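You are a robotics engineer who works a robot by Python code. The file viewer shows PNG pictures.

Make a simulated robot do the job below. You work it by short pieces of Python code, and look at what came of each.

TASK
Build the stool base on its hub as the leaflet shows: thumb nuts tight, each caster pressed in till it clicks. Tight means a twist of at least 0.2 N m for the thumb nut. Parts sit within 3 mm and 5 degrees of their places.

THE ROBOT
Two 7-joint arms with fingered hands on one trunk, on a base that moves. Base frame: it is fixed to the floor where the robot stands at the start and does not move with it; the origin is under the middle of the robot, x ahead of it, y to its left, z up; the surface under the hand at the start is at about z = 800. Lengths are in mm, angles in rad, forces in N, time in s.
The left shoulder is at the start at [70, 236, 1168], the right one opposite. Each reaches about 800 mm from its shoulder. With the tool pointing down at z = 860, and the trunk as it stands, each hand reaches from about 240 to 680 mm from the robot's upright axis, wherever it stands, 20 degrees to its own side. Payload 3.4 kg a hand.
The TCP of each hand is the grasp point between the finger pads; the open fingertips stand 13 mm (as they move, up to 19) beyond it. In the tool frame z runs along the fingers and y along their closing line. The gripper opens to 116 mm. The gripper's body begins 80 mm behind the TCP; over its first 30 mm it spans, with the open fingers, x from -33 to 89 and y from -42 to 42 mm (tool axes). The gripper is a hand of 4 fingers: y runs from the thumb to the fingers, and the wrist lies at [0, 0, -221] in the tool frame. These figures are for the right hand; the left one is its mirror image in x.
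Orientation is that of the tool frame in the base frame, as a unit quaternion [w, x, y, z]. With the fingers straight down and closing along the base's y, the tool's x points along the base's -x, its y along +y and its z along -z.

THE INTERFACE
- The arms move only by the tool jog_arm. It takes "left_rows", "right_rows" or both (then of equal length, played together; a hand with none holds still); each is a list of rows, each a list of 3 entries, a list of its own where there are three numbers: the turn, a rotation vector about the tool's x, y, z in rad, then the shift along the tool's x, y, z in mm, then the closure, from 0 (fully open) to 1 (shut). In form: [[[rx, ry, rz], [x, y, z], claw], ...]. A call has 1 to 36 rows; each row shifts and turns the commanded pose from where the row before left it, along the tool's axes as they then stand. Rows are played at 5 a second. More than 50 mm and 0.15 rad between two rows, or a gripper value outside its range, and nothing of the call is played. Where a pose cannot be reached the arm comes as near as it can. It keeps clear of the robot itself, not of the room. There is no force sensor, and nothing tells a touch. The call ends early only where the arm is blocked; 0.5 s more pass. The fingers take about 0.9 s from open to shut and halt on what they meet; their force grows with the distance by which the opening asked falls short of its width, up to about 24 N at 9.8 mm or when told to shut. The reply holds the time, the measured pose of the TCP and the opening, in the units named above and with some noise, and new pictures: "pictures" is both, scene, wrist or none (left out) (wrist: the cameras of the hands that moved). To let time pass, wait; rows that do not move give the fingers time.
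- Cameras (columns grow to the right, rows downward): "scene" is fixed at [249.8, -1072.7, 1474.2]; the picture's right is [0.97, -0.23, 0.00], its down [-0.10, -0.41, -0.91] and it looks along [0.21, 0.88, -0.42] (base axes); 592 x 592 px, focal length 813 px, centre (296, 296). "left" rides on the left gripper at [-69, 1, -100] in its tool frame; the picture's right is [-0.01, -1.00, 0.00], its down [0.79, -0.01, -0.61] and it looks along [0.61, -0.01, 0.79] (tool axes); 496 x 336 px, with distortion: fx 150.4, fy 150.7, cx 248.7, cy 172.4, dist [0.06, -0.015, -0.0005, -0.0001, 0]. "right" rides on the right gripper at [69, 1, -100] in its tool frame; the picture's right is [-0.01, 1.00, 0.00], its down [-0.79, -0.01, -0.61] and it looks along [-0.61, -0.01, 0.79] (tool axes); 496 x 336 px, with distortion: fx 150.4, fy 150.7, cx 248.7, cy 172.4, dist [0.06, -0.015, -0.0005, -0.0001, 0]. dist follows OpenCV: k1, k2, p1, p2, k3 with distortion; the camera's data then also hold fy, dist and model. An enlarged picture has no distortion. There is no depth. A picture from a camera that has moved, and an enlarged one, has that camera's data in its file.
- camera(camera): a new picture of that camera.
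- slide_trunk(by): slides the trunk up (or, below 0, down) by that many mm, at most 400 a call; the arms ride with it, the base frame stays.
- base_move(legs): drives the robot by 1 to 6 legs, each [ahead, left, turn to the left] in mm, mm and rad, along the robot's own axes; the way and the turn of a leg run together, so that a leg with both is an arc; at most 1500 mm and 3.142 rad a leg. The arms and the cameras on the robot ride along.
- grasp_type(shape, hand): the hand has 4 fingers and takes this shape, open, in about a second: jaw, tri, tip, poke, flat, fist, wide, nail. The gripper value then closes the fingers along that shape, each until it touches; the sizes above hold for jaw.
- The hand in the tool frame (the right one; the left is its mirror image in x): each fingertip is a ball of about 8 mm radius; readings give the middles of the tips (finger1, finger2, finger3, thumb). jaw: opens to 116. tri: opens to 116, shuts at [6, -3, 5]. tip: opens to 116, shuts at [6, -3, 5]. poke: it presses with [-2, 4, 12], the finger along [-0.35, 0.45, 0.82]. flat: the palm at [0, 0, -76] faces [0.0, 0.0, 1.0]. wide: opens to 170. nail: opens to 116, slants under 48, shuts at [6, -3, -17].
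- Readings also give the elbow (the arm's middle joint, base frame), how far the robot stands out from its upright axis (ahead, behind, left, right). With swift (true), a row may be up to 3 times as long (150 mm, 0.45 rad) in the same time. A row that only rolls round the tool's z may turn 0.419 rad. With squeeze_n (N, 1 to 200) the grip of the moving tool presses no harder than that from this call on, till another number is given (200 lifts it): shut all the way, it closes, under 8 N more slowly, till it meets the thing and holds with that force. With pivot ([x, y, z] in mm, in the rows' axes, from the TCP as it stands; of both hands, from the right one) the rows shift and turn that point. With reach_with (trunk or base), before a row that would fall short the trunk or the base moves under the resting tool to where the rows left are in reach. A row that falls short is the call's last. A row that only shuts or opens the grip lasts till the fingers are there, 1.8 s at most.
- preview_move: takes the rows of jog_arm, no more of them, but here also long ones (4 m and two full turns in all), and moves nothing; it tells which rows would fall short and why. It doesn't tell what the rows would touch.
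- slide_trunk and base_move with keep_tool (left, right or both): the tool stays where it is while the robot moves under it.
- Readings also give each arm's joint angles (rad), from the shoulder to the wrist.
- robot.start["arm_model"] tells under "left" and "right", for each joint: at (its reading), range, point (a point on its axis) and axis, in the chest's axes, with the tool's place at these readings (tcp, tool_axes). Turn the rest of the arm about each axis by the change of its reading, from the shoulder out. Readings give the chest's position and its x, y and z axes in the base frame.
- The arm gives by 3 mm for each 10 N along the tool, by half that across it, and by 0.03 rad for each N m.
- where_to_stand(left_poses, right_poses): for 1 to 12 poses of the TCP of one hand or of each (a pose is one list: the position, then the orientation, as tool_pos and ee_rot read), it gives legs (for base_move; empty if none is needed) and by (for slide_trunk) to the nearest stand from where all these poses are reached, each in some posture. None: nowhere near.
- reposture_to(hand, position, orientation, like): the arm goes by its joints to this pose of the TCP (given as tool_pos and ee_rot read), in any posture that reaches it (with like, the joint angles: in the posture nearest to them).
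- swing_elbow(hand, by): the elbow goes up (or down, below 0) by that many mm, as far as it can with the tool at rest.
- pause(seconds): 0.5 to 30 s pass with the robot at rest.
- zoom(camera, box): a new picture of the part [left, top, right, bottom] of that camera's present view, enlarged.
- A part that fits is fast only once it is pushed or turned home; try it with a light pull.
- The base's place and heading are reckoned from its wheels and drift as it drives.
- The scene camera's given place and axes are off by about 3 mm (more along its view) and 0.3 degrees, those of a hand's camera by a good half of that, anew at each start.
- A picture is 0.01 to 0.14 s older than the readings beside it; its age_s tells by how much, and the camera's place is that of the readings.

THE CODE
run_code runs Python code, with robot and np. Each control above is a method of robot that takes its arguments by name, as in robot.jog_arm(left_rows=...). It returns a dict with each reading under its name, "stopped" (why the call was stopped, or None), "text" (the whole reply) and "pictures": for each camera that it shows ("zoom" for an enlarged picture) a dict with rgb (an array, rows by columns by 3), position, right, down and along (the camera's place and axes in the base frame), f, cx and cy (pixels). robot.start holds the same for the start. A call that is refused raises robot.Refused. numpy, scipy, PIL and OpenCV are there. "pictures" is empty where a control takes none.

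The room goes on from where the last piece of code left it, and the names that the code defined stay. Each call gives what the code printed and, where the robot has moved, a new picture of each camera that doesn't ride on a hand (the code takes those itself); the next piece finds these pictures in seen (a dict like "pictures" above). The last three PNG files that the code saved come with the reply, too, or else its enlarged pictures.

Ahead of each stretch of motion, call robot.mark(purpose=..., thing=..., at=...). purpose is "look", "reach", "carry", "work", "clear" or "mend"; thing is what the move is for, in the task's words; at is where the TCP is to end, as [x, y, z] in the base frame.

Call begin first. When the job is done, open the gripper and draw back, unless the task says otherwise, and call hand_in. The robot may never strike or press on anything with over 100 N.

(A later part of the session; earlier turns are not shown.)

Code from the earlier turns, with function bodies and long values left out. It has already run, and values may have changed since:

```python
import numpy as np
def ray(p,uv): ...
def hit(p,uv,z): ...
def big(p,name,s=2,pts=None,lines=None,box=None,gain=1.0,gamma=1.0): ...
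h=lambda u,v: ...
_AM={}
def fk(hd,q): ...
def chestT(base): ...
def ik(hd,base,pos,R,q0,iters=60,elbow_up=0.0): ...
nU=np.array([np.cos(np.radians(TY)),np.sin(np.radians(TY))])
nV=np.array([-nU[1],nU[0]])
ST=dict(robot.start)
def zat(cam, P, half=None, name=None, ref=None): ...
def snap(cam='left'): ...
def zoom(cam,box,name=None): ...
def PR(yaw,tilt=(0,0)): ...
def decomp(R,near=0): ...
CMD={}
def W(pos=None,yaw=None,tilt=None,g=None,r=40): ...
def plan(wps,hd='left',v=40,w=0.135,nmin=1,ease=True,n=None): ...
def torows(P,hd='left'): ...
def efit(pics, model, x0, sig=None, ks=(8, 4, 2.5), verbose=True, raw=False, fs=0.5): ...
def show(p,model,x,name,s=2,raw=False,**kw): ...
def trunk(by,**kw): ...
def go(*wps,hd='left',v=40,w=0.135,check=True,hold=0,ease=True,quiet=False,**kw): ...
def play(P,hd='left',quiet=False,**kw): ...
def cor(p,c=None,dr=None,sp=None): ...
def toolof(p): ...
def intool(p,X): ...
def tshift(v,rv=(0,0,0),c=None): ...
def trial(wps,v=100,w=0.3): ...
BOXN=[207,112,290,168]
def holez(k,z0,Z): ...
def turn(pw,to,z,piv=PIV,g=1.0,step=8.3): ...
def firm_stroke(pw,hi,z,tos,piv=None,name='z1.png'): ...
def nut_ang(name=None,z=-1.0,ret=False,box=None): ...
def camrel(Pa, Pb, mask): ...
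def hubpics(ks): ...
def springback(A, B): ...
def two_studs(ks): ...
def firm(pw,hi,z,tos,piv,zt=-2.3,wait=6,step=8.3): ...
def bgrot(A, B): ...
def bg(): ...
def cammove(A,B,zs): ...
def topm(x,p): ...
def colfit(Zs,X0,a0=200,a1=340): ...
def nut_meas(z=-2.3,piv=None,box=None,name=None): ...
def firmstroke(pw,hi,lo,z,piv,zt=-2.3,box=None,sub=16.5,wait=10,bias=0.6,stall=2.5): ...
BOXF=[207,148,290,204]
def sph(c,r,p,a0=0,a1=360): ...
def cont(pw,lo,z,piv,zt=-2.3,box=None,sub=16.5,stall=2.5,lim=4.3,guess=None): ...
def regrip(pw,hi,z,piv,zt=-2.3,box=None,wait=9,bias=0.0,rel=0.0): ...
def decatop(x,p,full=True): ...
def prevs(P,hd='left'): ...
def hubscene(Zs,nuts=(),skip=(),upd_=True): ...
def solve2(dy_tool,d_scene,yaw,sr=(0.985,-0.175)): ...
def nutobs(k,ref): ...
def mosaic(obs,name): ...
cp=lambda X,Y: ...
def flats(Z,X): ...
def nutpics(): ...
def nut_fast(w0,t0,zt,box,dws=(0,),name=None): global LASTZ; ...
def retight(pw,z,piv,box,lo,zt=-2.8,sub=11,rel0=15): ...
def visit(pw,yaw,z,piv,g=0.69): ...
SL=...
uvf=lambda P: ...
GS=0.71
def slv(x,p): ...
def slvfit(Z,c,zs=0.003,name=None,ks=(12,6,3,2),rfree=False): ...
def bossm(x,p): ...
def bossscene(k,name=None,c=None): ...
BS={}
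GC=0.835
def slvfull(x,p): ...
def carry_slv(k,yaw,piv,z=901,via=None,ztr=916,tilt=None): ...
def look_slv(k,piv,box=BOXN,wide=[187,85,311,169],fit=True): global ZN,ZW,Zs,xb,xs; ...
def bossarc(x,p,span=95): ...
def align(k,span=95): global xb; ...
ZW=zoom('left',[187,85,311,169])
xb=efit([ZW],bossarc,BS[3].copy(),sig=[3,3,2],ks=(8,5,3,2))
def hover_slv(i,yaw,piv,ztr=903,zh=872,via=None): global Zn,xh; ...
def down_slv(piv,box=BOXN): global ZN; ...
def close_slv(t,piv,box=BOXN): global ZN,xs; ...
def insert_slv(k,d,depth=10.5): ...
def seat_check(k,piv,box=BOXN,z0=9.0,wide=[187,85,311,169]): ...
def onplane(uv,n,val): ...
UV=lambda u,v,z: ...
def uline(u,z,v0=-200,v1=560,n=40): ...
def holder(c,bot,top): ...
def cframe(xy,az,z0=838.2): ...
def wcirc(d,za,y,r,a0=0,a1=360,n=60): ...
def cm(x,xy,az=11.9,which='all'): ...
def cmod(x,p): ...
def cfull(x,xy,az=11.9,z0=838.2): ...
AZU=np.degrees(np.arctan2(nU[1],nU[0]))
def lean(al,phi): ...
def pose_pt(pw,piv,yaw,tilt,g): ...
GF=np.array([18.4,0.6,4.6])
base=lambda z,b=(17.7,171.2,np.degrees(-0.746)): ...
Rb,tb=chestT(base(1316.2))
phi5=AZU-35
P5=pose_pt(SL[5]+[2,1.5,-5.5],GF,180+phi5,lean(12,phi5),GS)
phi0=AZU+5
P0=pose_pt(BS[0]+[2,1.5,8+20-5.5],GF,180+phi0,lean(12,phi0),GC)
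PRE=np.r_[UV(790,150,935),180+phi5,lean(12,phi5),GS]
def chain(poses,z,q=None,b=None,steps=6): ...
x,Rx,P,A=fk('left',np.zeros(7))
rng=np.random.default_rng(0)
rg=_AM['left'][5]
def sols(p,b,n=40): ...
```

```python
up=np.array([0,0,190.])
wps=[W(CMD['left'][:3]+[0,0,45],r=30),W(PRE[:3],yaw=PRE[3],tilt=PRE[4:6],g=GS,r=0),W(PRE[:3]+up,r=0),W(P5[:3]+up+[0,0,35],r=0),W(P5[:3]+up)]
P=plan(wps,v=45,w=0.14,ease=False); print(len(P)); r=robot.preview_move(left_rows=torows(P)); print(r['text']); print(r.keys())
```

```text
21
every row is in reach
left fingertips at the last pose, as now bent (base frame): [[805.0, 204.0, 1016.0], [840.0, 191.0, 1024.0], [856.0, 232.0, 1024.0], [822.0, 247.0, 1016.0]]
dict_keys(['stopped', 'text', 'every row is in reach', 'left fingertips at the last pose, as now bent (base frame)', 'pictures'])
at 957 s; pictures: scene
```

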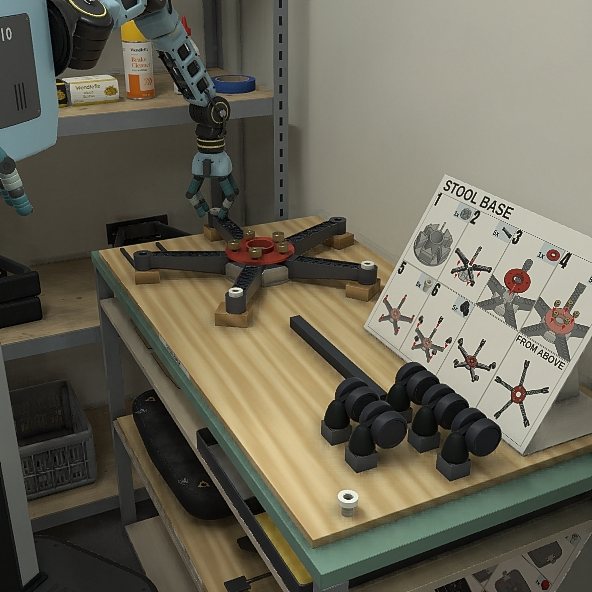

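```python
robot.mark(purpose='reach',thing='sleeve',at=[float(P5[0]),float(P5[1]),float(P5[2])])
PRE=np.r_[UV(800,125,930),180+phi5,lean(12,phi5),GS]
go(W(CMD['left'][:3]+[0,0,46],r=22),W(PRE[:3],yaw=PRE[3],tilt=PRE[4:6],g=GS),v=42)
r=trunk(-190,keep_tool='left'); print(r['text'])
L=snap('left'); big(L,'z1.png',2,pts=[SL[5],BS[4]+[0,0,8]])
Zs=zoom('scene',[208,205,308,305]); 
S=snap('scene'); big(S,'z2.png',2)
```

```text
t 961.4 pos [746.5, 301.8, 928.4] w 31.5 q [0.435, 1.295, -0.696, 1.21, -1.768, 1.051, 1.761] elbow [445.9, 449.1, 1244.9] stopped None
t 964.8 pos [747.5, 302.4, 929.9] w 31.5 q [0.611, 1.499, -0.494, 1.408, -1.696, 1.471, 1.801] elbow [439.4, 469.8, 1119.3] stopped None
t: 964.8
left_tool_pos: [747.5, 302.4, 929.9]
left_ee_rot: [0.019, 0.976, -0.189, 0.102]
left_grip_width: 31.5
left_shape: tip
left_fingertips: [[-19.5, 24.7, 4.5], [18.7, 24.4, 5.5], [18.6, -24.0, 5.0], [-19.3, -23.5, 5.2]]
left_joint angles: [0.611, 1.499, -0.494, 1.408, -1.696, 1.471, 1.801]
left_elbow: [439.4, 469.8, 1119.3]
right_tool_pos: [89.8, -248.2, 1023.5]
right_ee_rot: [0.001, 0.572, 0.82, -0.001]
right_grip_width: 115.8
right_shape: jaw
right_fingertips: [[18.8, 65.8, 4.7], [-19.4, 66.7, 5.3], [-18.7, -65.9, 4.5], [18.8, -66.4, 6.1]]
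right_joint angles: [1.784, 1.314, -1.365, 2.288, 1.888, -1.838, -0.073]
right_elbow: [-198.9, -302.4, 1156.3]
trunk travel left (down, up): [-634.0, 306.0]
robot x, y, heading: [17.7, 171.2, -0.746]
stands out: [491.0, 263.0, 655.0, 559.0]
chest position: [18.2, 170.7, 1130.3]
chest axes: [[0.7357, -0.6774, -0.0018], [0.6774, 0.7357, -0.0007], [0.0018, -0.0007, 1.0]]
at 965 s; pictures: scene, z1.png, z2.png
```

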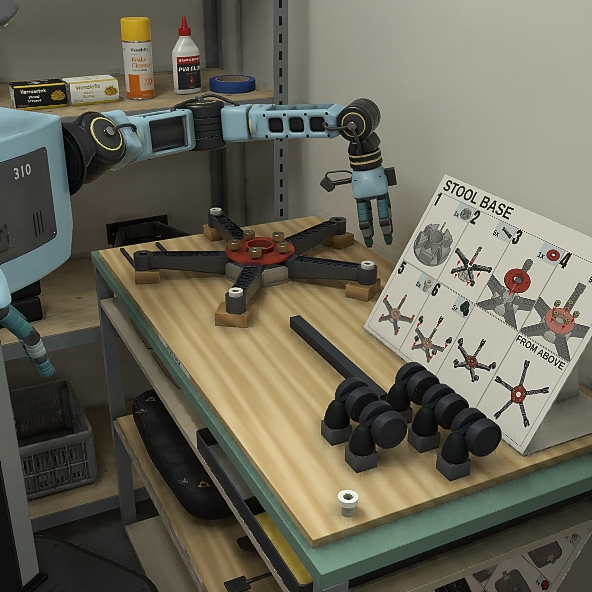

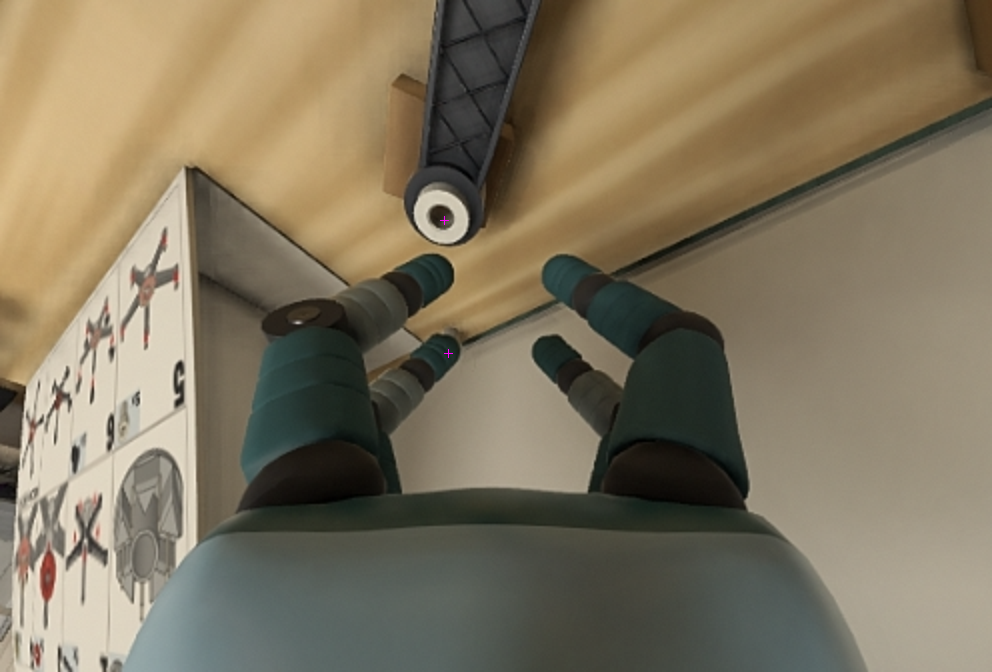

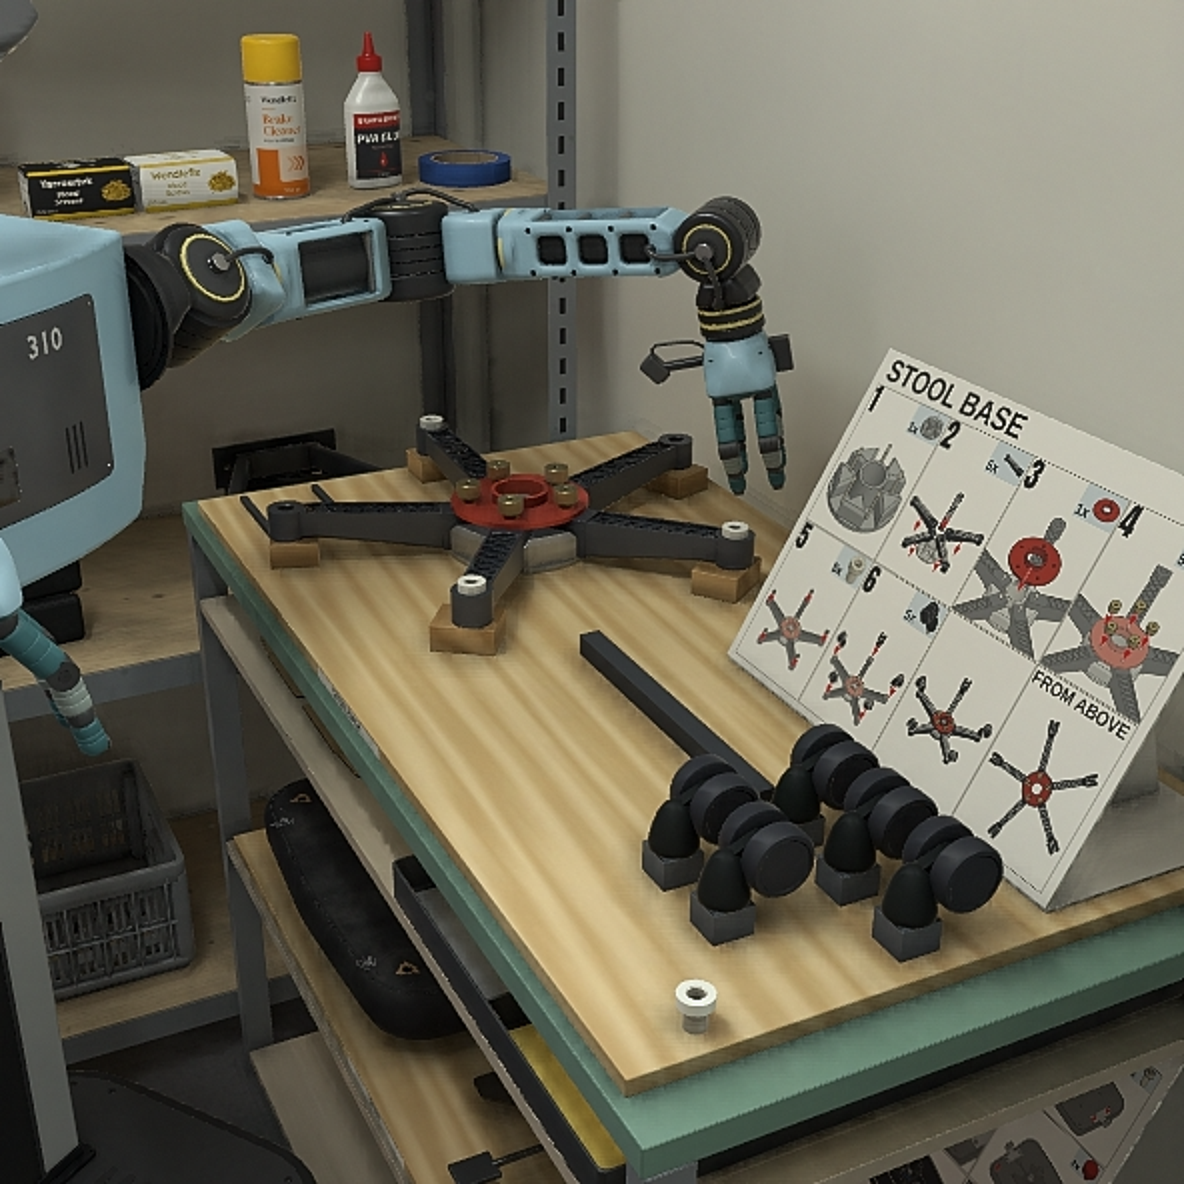

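```python
L5=L; Za=zoom('left',[200,140,283,196]); big(Za,'z1.png',2,gamma=0.7)
Zb=zoom('left',[400,30,496,95]); big(Zb,'z2.png',2,gamma=0.7)
c=cor(L)
for nm,px in (('board edge',(640,258)),('board edge',(980,98)),('green edge',(640,268)),('green edge',(985,112)),('leaflet corner',(187,168)),('plate',(350,290))):
    X=hit(c,h(*px),814.8); print(nm,uvf(X))
# leaflet edge plane
for px in ((187,168),(192,300),(196,520)):
    d=ray(c,h(*px))[0]; o=c['position']; 
    # intersect with leaflet plane
    A_,B_=UV(680,0,815),UV(837,0,1075); n=np.cross(B_-A_,np.r_[nV[:2],0]); X=o+d*((A_-o)@n/(d@n)); print(uvf(X),X[2])
```

```text
board edge [894.24 185.57]
board edge [896.62 352.97]
green edge [903.42 183.17]
green edge [906.84 357.3 ]
leaflet corner [679.42 -22.9 ]
plate [788.3  -23.91]
[679.16 -24.06] 813.6039565397359
[722.62 -32.66] 885.5880690618523
[781.16 -42.37] 982.5316051276154
at 965 s; pictures: z1.png, z2.png
```

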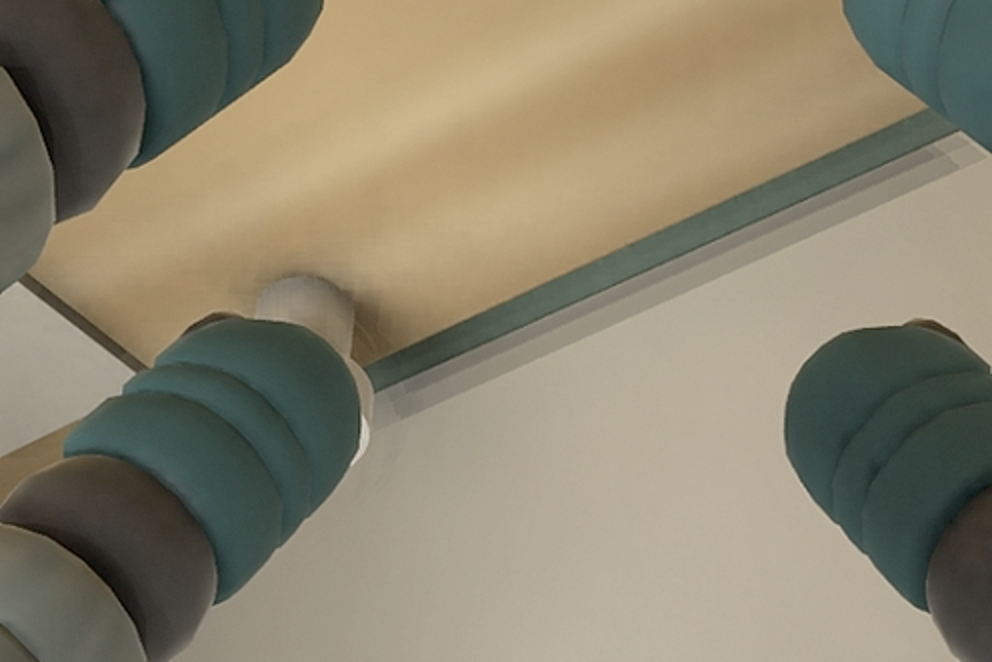

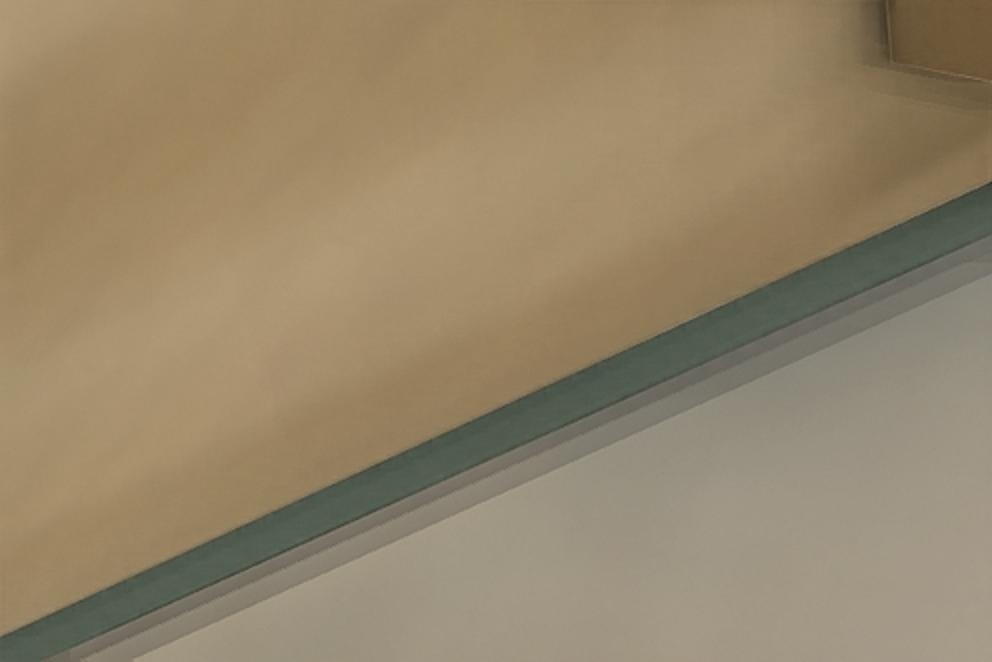

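```python
phi5=AZU-31; T5=lean(12,phi5); Y5=180+phi5
P5=pose_pt(SL[5]+[2,1.5,-5.5],GF,Y5,T5,GS)
robot.mark(purpose='reach',thing='sleeve',at=[float(P5[0]),float(P5[1]),float(P5[2])])
go(W(P5[:3]+UV(-12,22,62),yaw=Y5,tilt=T5,r=25),W(P5[:3]+[0,0,27]),v=28,hold=1)
L=snap('left'); Zn=zat('left',SL[5][None],ref=L); xh,sc=slvfit(Zn,SL[5],name='z1.png'); print(xh,sc,intool(Zn,xh)); big(cor(L),'z2.png',2,pts=[SL[5]])
print(toolof(Zn)[0],decomp(toolof(Zn)[1],Y5),CMD['left'],ST['chest position'])
```

```text
t 966.7 pos [828.7, 217.2, 862.2] w 31.5 q [1.101, 0.883, -0.646, 0.696, -2.196, 1.461, 1.641] elbow [489.4, 325.5, 1066.8] stopped None
[850.48 209.19 840.4 ] 5.583799839019775 [18.12 -1.73 28.24]
[827.51 214.91 864.25] (np.float64(161.78974646397614), array([ -3.72, -11.42])) [832.75 218.9  862.57 162.1   -3.69 -11.42   0.71] [16.8, 169.8, 1131.4]
at 967 s; pictures: scene, z1.png, z2.png
```

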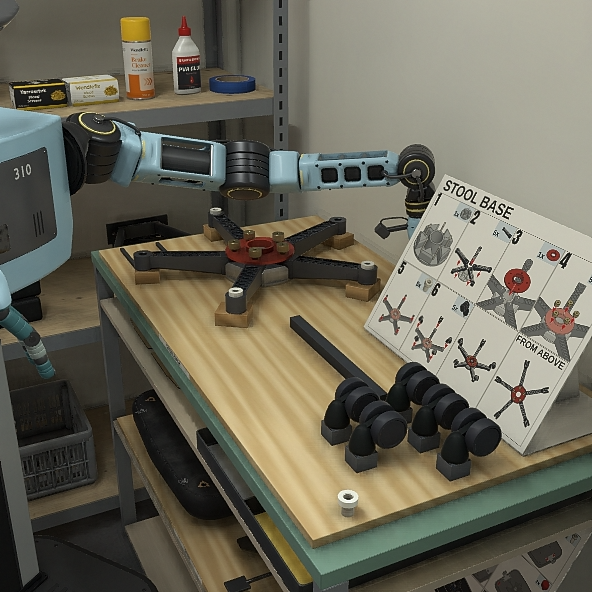

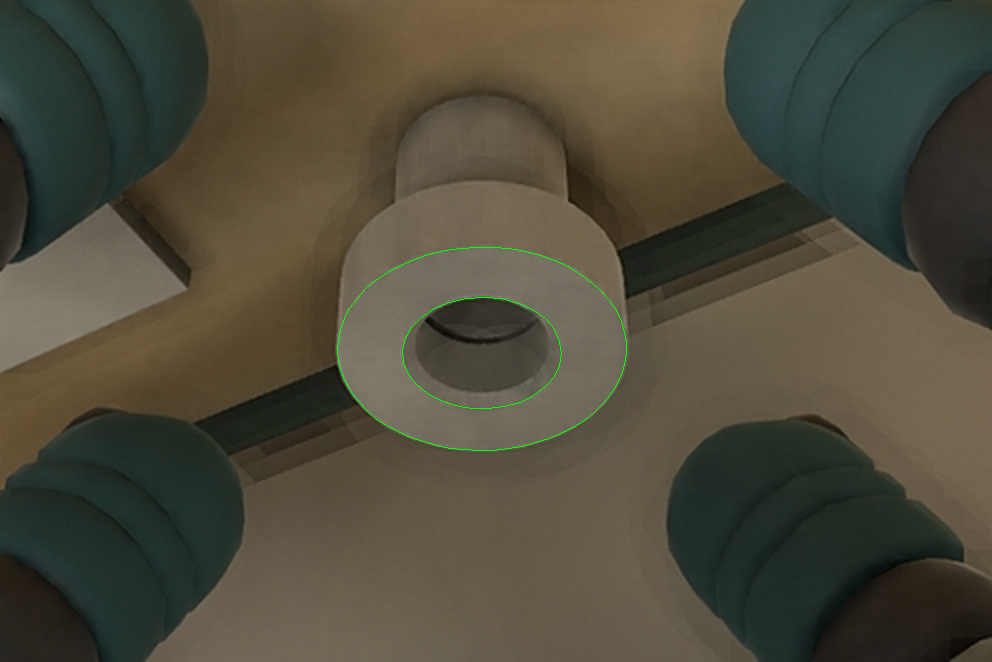

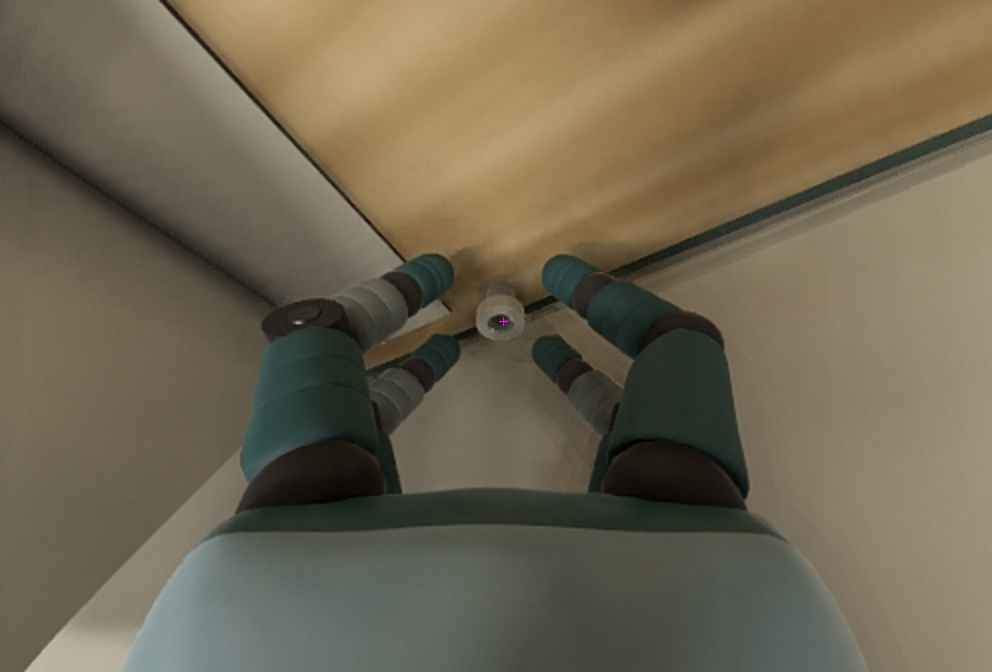

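```python
for i in range(3):
    Z=zat('left',SL[5][None],ref=L); x,sc=slvfit(Z,xh,zs=3); xs=efit([Z],slvfull,np.r_[x,0,0],sig=[2,2,2,0.3,0.3],ks=(5,3,2),verbose=False)
    print(toolof(Z)[0],x,intool(Z,x),xs,intool(Z,xs[:3]))
show(Z,slvfull,xs,'z1.png')
```

```text
[827.51 214.91 864.25] [849.37 209.51 841.45] [17.22 -1.68 26.97] [849.5  209.47 841.3   -0.13  -0.23] [17.31 -1.69 27.15]
[827.51 214.91 864.25] [849.34 209.52 841.49] [17.19 -1.68 26.94] [849.49 209.47 841.3   -0.13  -0.25] [17.31 -1.69 27.15]
[827.51 214.91 864.25] [849.34 209.52 841.48] [17.19 -1.69 26.94] [849.5  209.47 841.3   -0.15  -0.23] [17.31 -1.69 27.15]
at 967 s; pictures: z1.png
```

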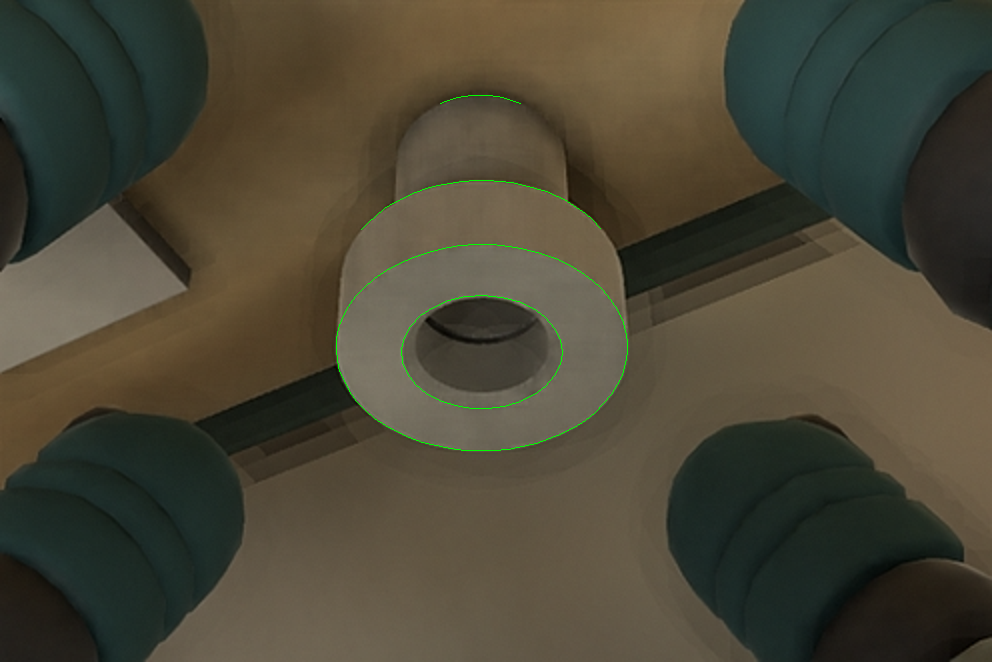

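```python
def gtarget(G,hg):
    c=CMD['left']; return G+PR(c[3],c[4:6]).inv().apply([0,0,hg])
t=intool(Z,xs[:3]); pos,yaw,tl=tshift(t-gtarget(GF,4.5))
go(W([pos[0],pos[1],pos[2]+15],r=5),W(pos),v=14,hold=1)
ZN=zoom('left',BOXF); a,R=toolof(ZN); x,sc=slvfit(ZN,a+R.apply(gtarget(GF,4.5)),zs=3)
xs=efit([ZN],slvfull,np.r_[x,0,0],sig=[2,2,2,1,1],ks=(5,3,2),verbose=False); show(ZN,slvfull,xs,'z1.png'); t=intool(ZN,xs[:3]); print(xs,sc,t,gtarget(GF,5.3))
L=snap('left'); big(L,'z2.png',2)
```

```text
t 967.9 pos [834.7, 218.3, 836.0] w 31.5 q [1.112, 0.831, -0.66, 0.567, -2.204, 1.379, 1.587] elbow [492.2, 312.9, 1063.3] stopped None
[849.3  211.72 840.38  -0.    -0.14] 6.517123699188232 [18.11  0.98 -0.75] [19.5   0.6  -0.58]
at 968 s; pictures: scene, z1.png, z2.png
```

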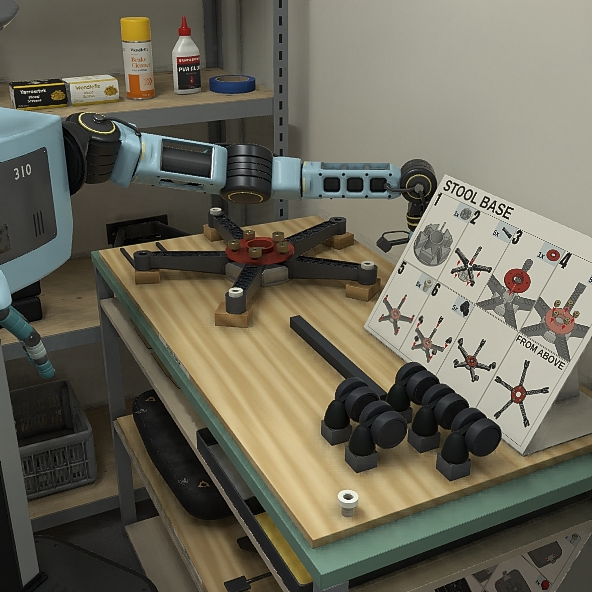

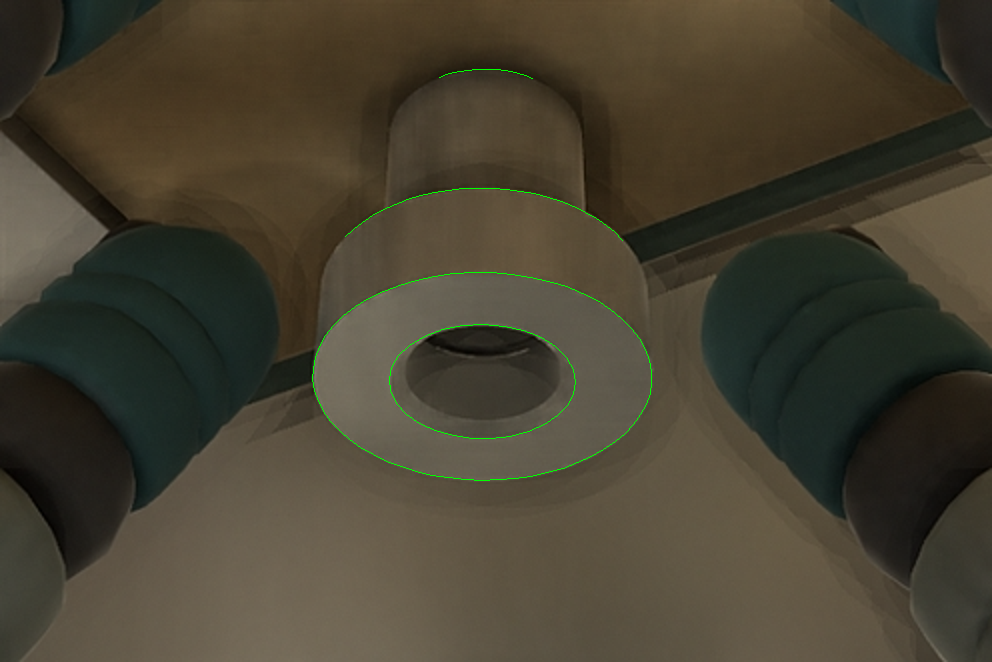

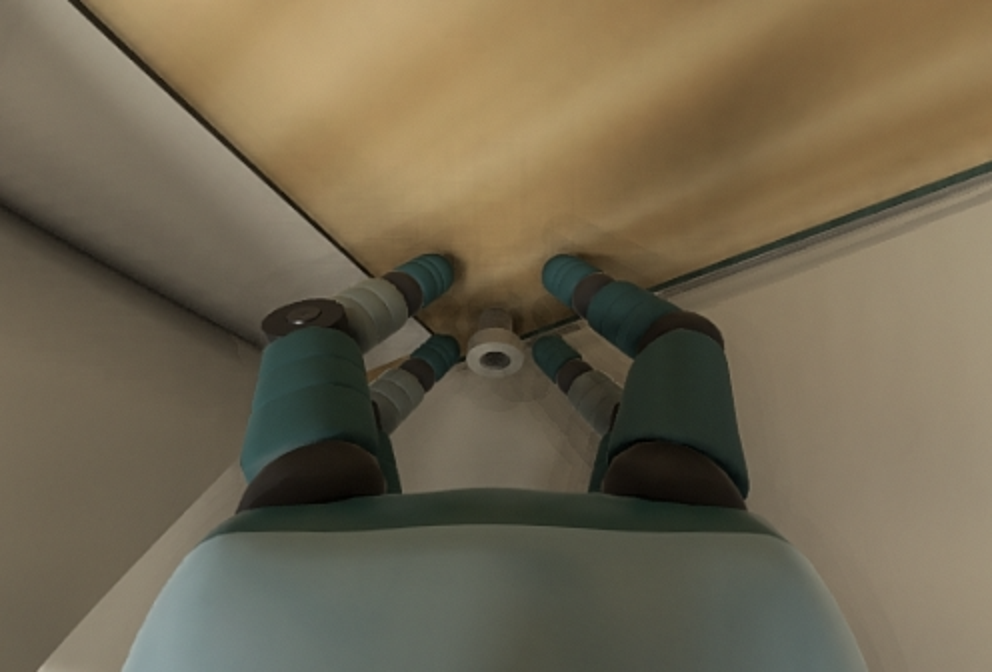

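```python
phi0=AZU-52; T0=lean(12,phi0); Y0=180+phi0
pos,yaw,tl=tshift((t-gtarget(GF,5.6))*[0.9,1,1])
P0=pose_pt(BS[0]+[4,3,25.6+6-5.0],GF,Y0,T0,GC)
print(trial([W(pos+[0,0,45],r=25),W(pos+UV(-15,70,85),r=40),W(np.r_[P0[:2],918],yaw=Y0,tilt=T0,r=10),W(P0[:3])]))
play(np.array([np.r_[pos,yaw,tl,GS],np.r_[pos,yaw,tl,GC]]))
ZN=zoom('left',BOXF); a,R=toolof(ZN); x,sc=slvfit(ZN,a+R.apply(gtarget(GF,5.3)),zs=3)
xs=efit([ZN],slvfull,np.r_[x,0,0],sig=[2,2,2,5,5],ks=(5,3,2),verbose=False); show(ZN,slvfull,xs,'z1.png'); t=intool(ZN,xs[:3]); print(xs,t,ST['left_fingertips'])
```

```text
(5, 'every row is in reach')
t 968.9 pos [832.5, 218.4, 834.1] w 18.2 q [1.094, 0.843, -0.656, 0.597, -2.199, 1.384, 1.599] elbow [491.3, 315.4, 1059.6] stopped None
[849.92 211.79 840.65  -0.1   -0.34] [19.74  0.38 -1.09] [[-18.8, 15.0, 3.7], [18.3, 19.5, 4.7], [19.3, -20.2, 4.7], [-18.9, -17.3, 4.2]]
at 969 s; pictures: scene, z1.png
```

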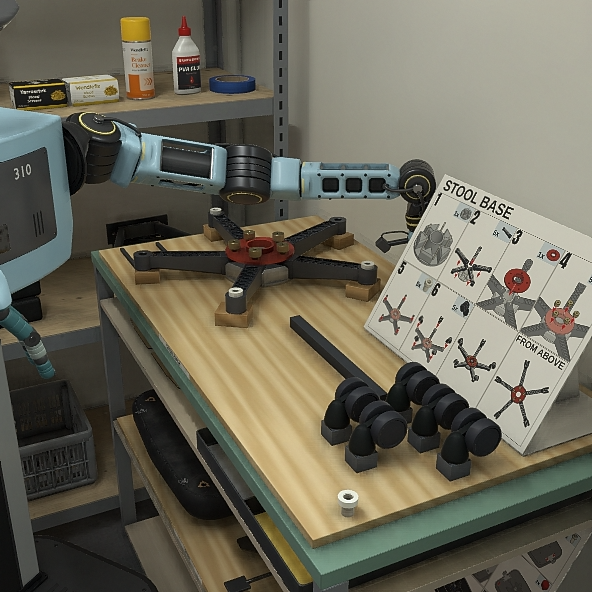

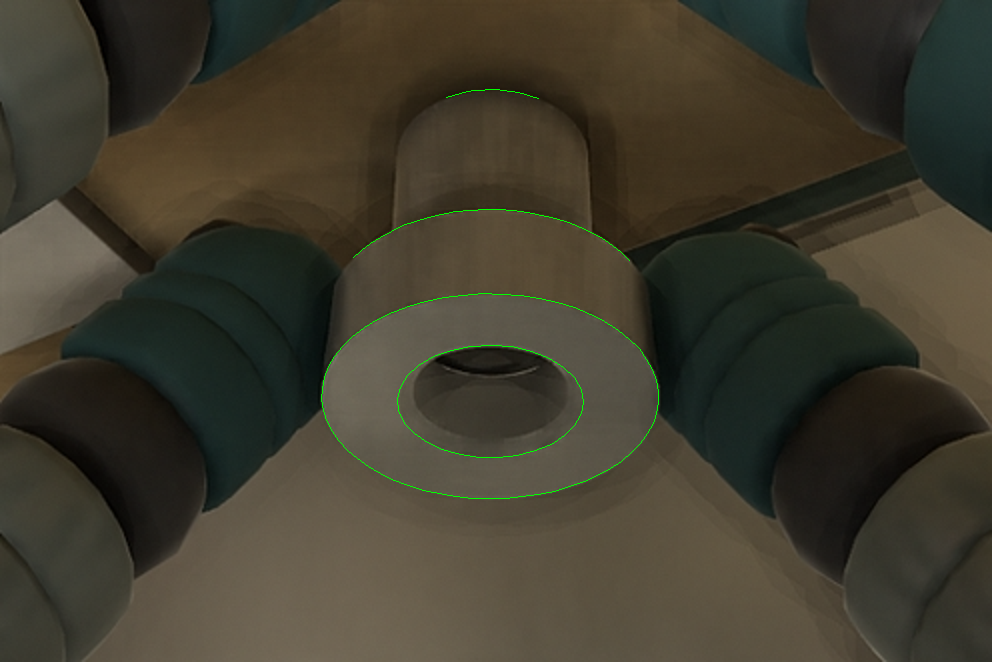

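```python
robot.mark(purpose='carry',thing='sleeve',at=[float(P0[0]),float(P0[1]),882.0])
pos=CMD['left'][:3].copy()
go(W(pos+[0,0,42],r=22),W(pos+UV(-18,75,82),r=40),W(np.r_[P0[:2],917],yaw=Y0,tilt=T0,r=10),W(P0[:3]),v=36,hold=1)
GT=gtarget(GF,4.8)
look_slv(0,GT,box=BOXF,wide=[187,115,311,199]); d=align(0); big(cor(ZW),'z1.png',2,gamma=0.6,lines=slvfull(xs,ZW)+bossarc(xb,ZW))
```

```text
t 973.1 pos [729.9, 571.7, 898.3] w 18.2 q [0.606, 1.768, -1.075, 0.775, -0.944, 1.253, 0.599] elbow [409.7, 503.0, 1157.1] stopped None
sleeve [742.56 557.48 904.35  -0.34  -0.19] [19.67  0.38 -0.94] score 7.3
boss [-1.12 -2.19  0.72] score 7.3 bottom minus boss [-1.27  1.27  7.44]
at 973 s; pictures: scene, z2.png, z1.png
```

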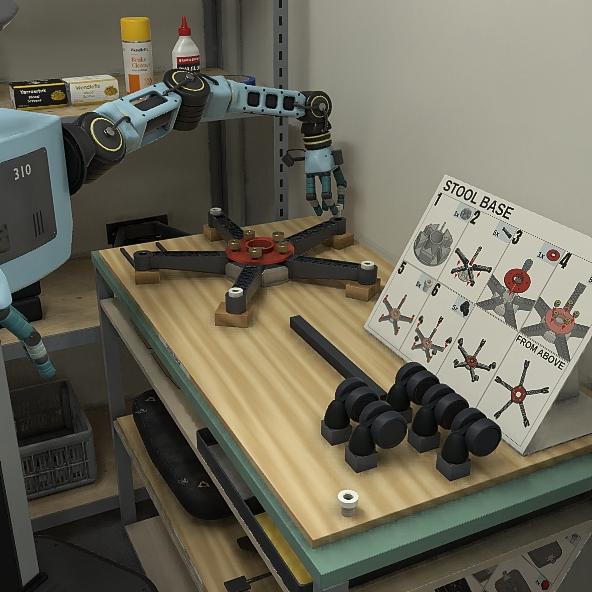

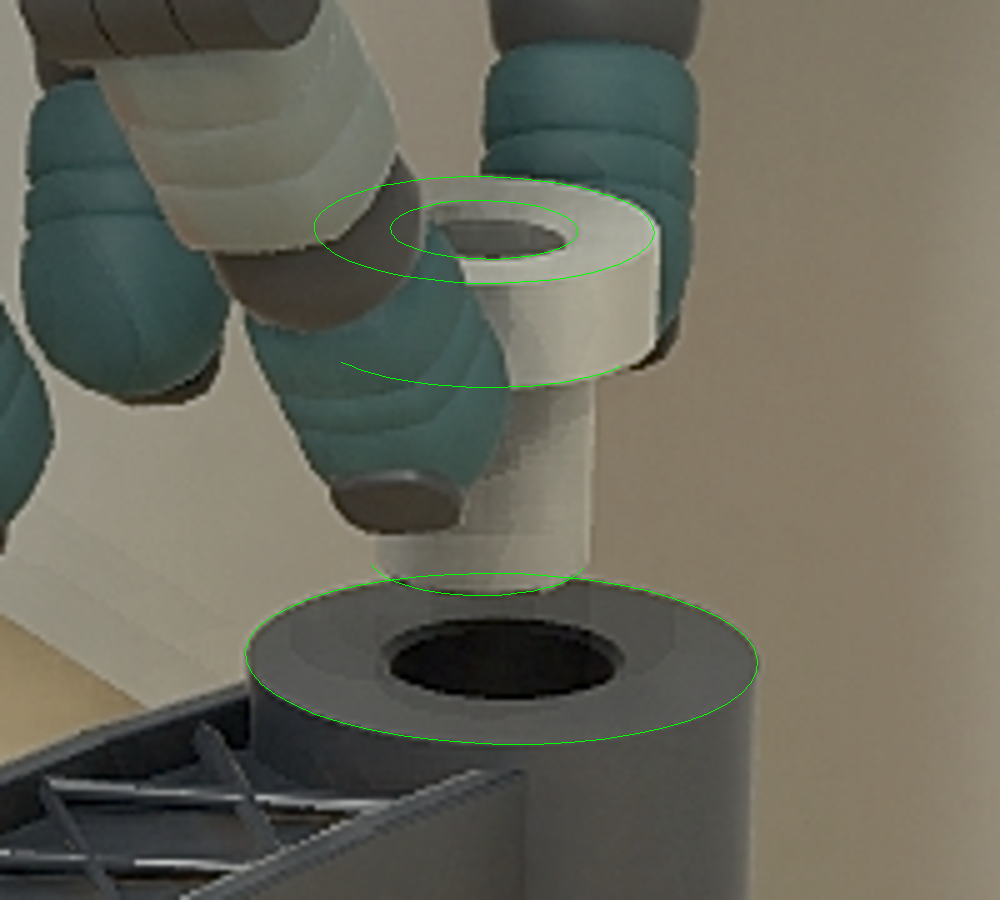

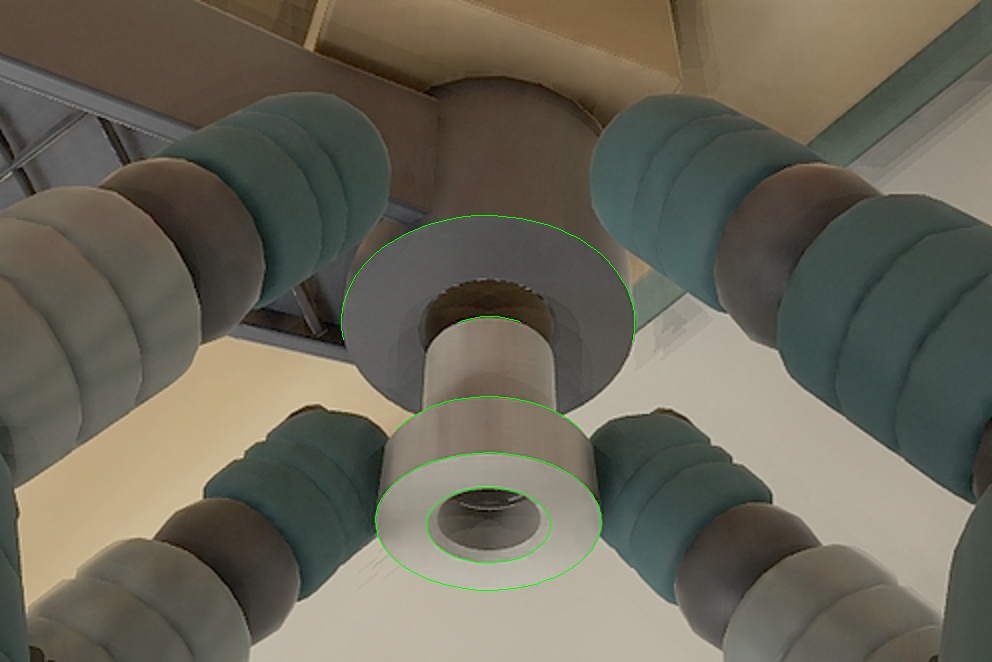

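```python
insert_slv(0,d,depth=9.0)
dd,sc=seat_check(0,GT,box=BOXF,wide=[187,115,311,199])
```

```text
t 975.0 pos [732.3, 569.9, 881.8] w 18.2 q [0.599, 1.74, -1.105, 0.759, -0.922, 1.218, 0.586] elbow [410.9, 502.9, 1158.3] stopped None
sleeve top minus boss top [ 2.3  -4.13  9.95] score 3.8 in tool [22.56  2.55  6.46]
at 976 s; pictures: scene, z1.png, z2.png
```

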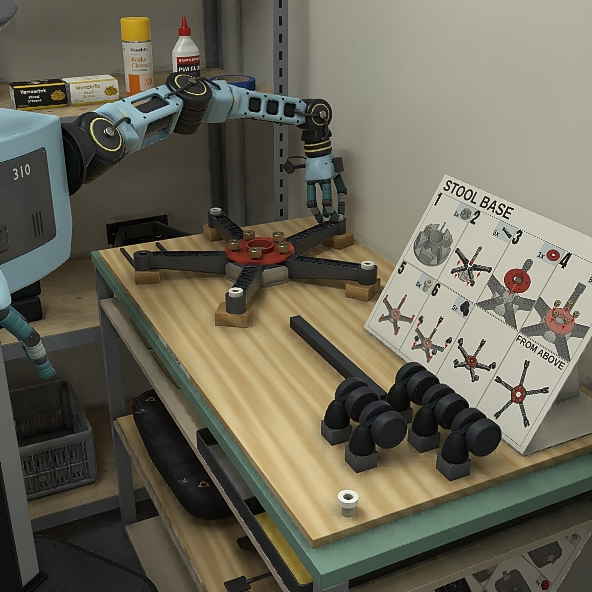

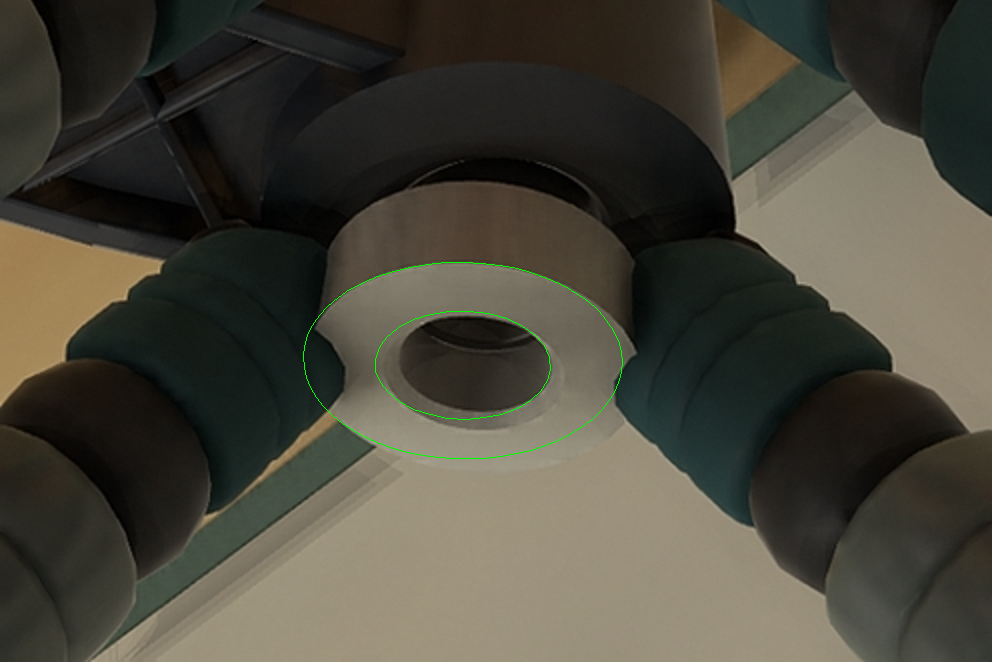

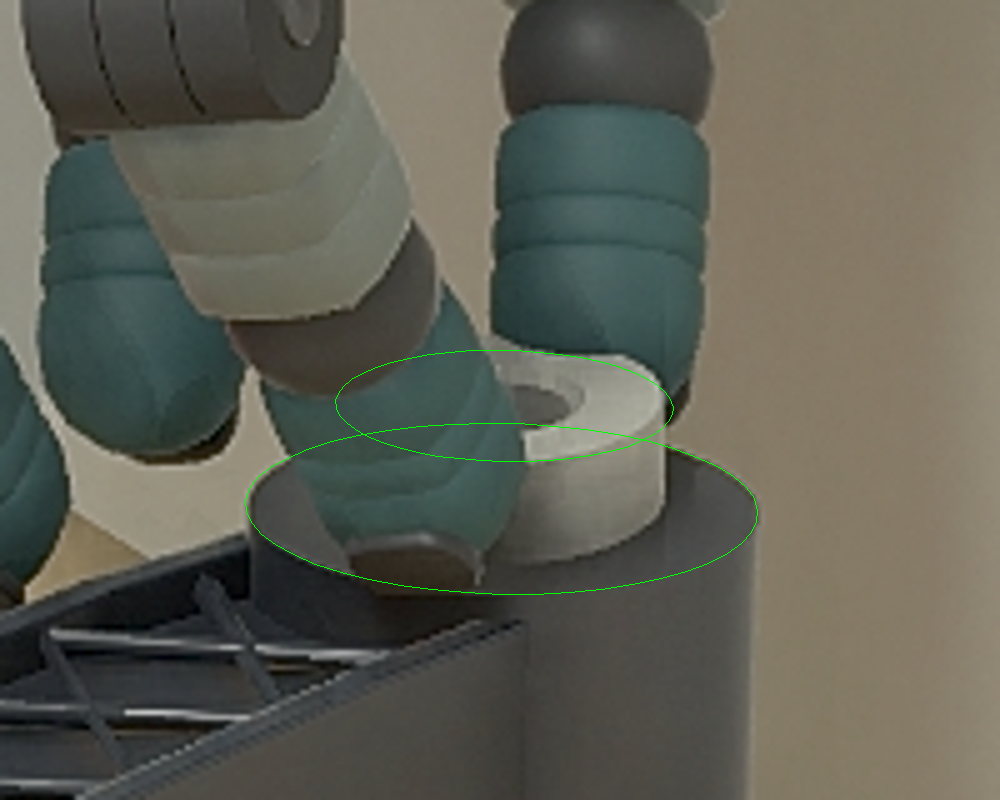

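```python
robot.mark(purpose='clear',thing='sleeve',at=[float(x) for x in CMD['left'][:3]+[0,0,40]])
c=CMD['left'].copy(); c[6]=0.74; c2=c.copy(); c2[2]+=6; play(np.array([c,c2,c2]))
dd,sc=seat_check(0,GT,box=BOXF,wide=[187,115,311,199])
```

```text
t 977.5 pos [732.0, 570.5, 887.2] w 30.1 q [0.597, 1.745, -1.086, 0.761, -0.935, 1.234, 0.592] elbow [407.0, 498.6, 1155.6] stopped None
sleeve top minus boss top [-0.6  -0.36  8.16] score 6.9 in tool [16.72  1.22 11.84]
at 977 s; pictures: scene, z1.png, z2.png
```

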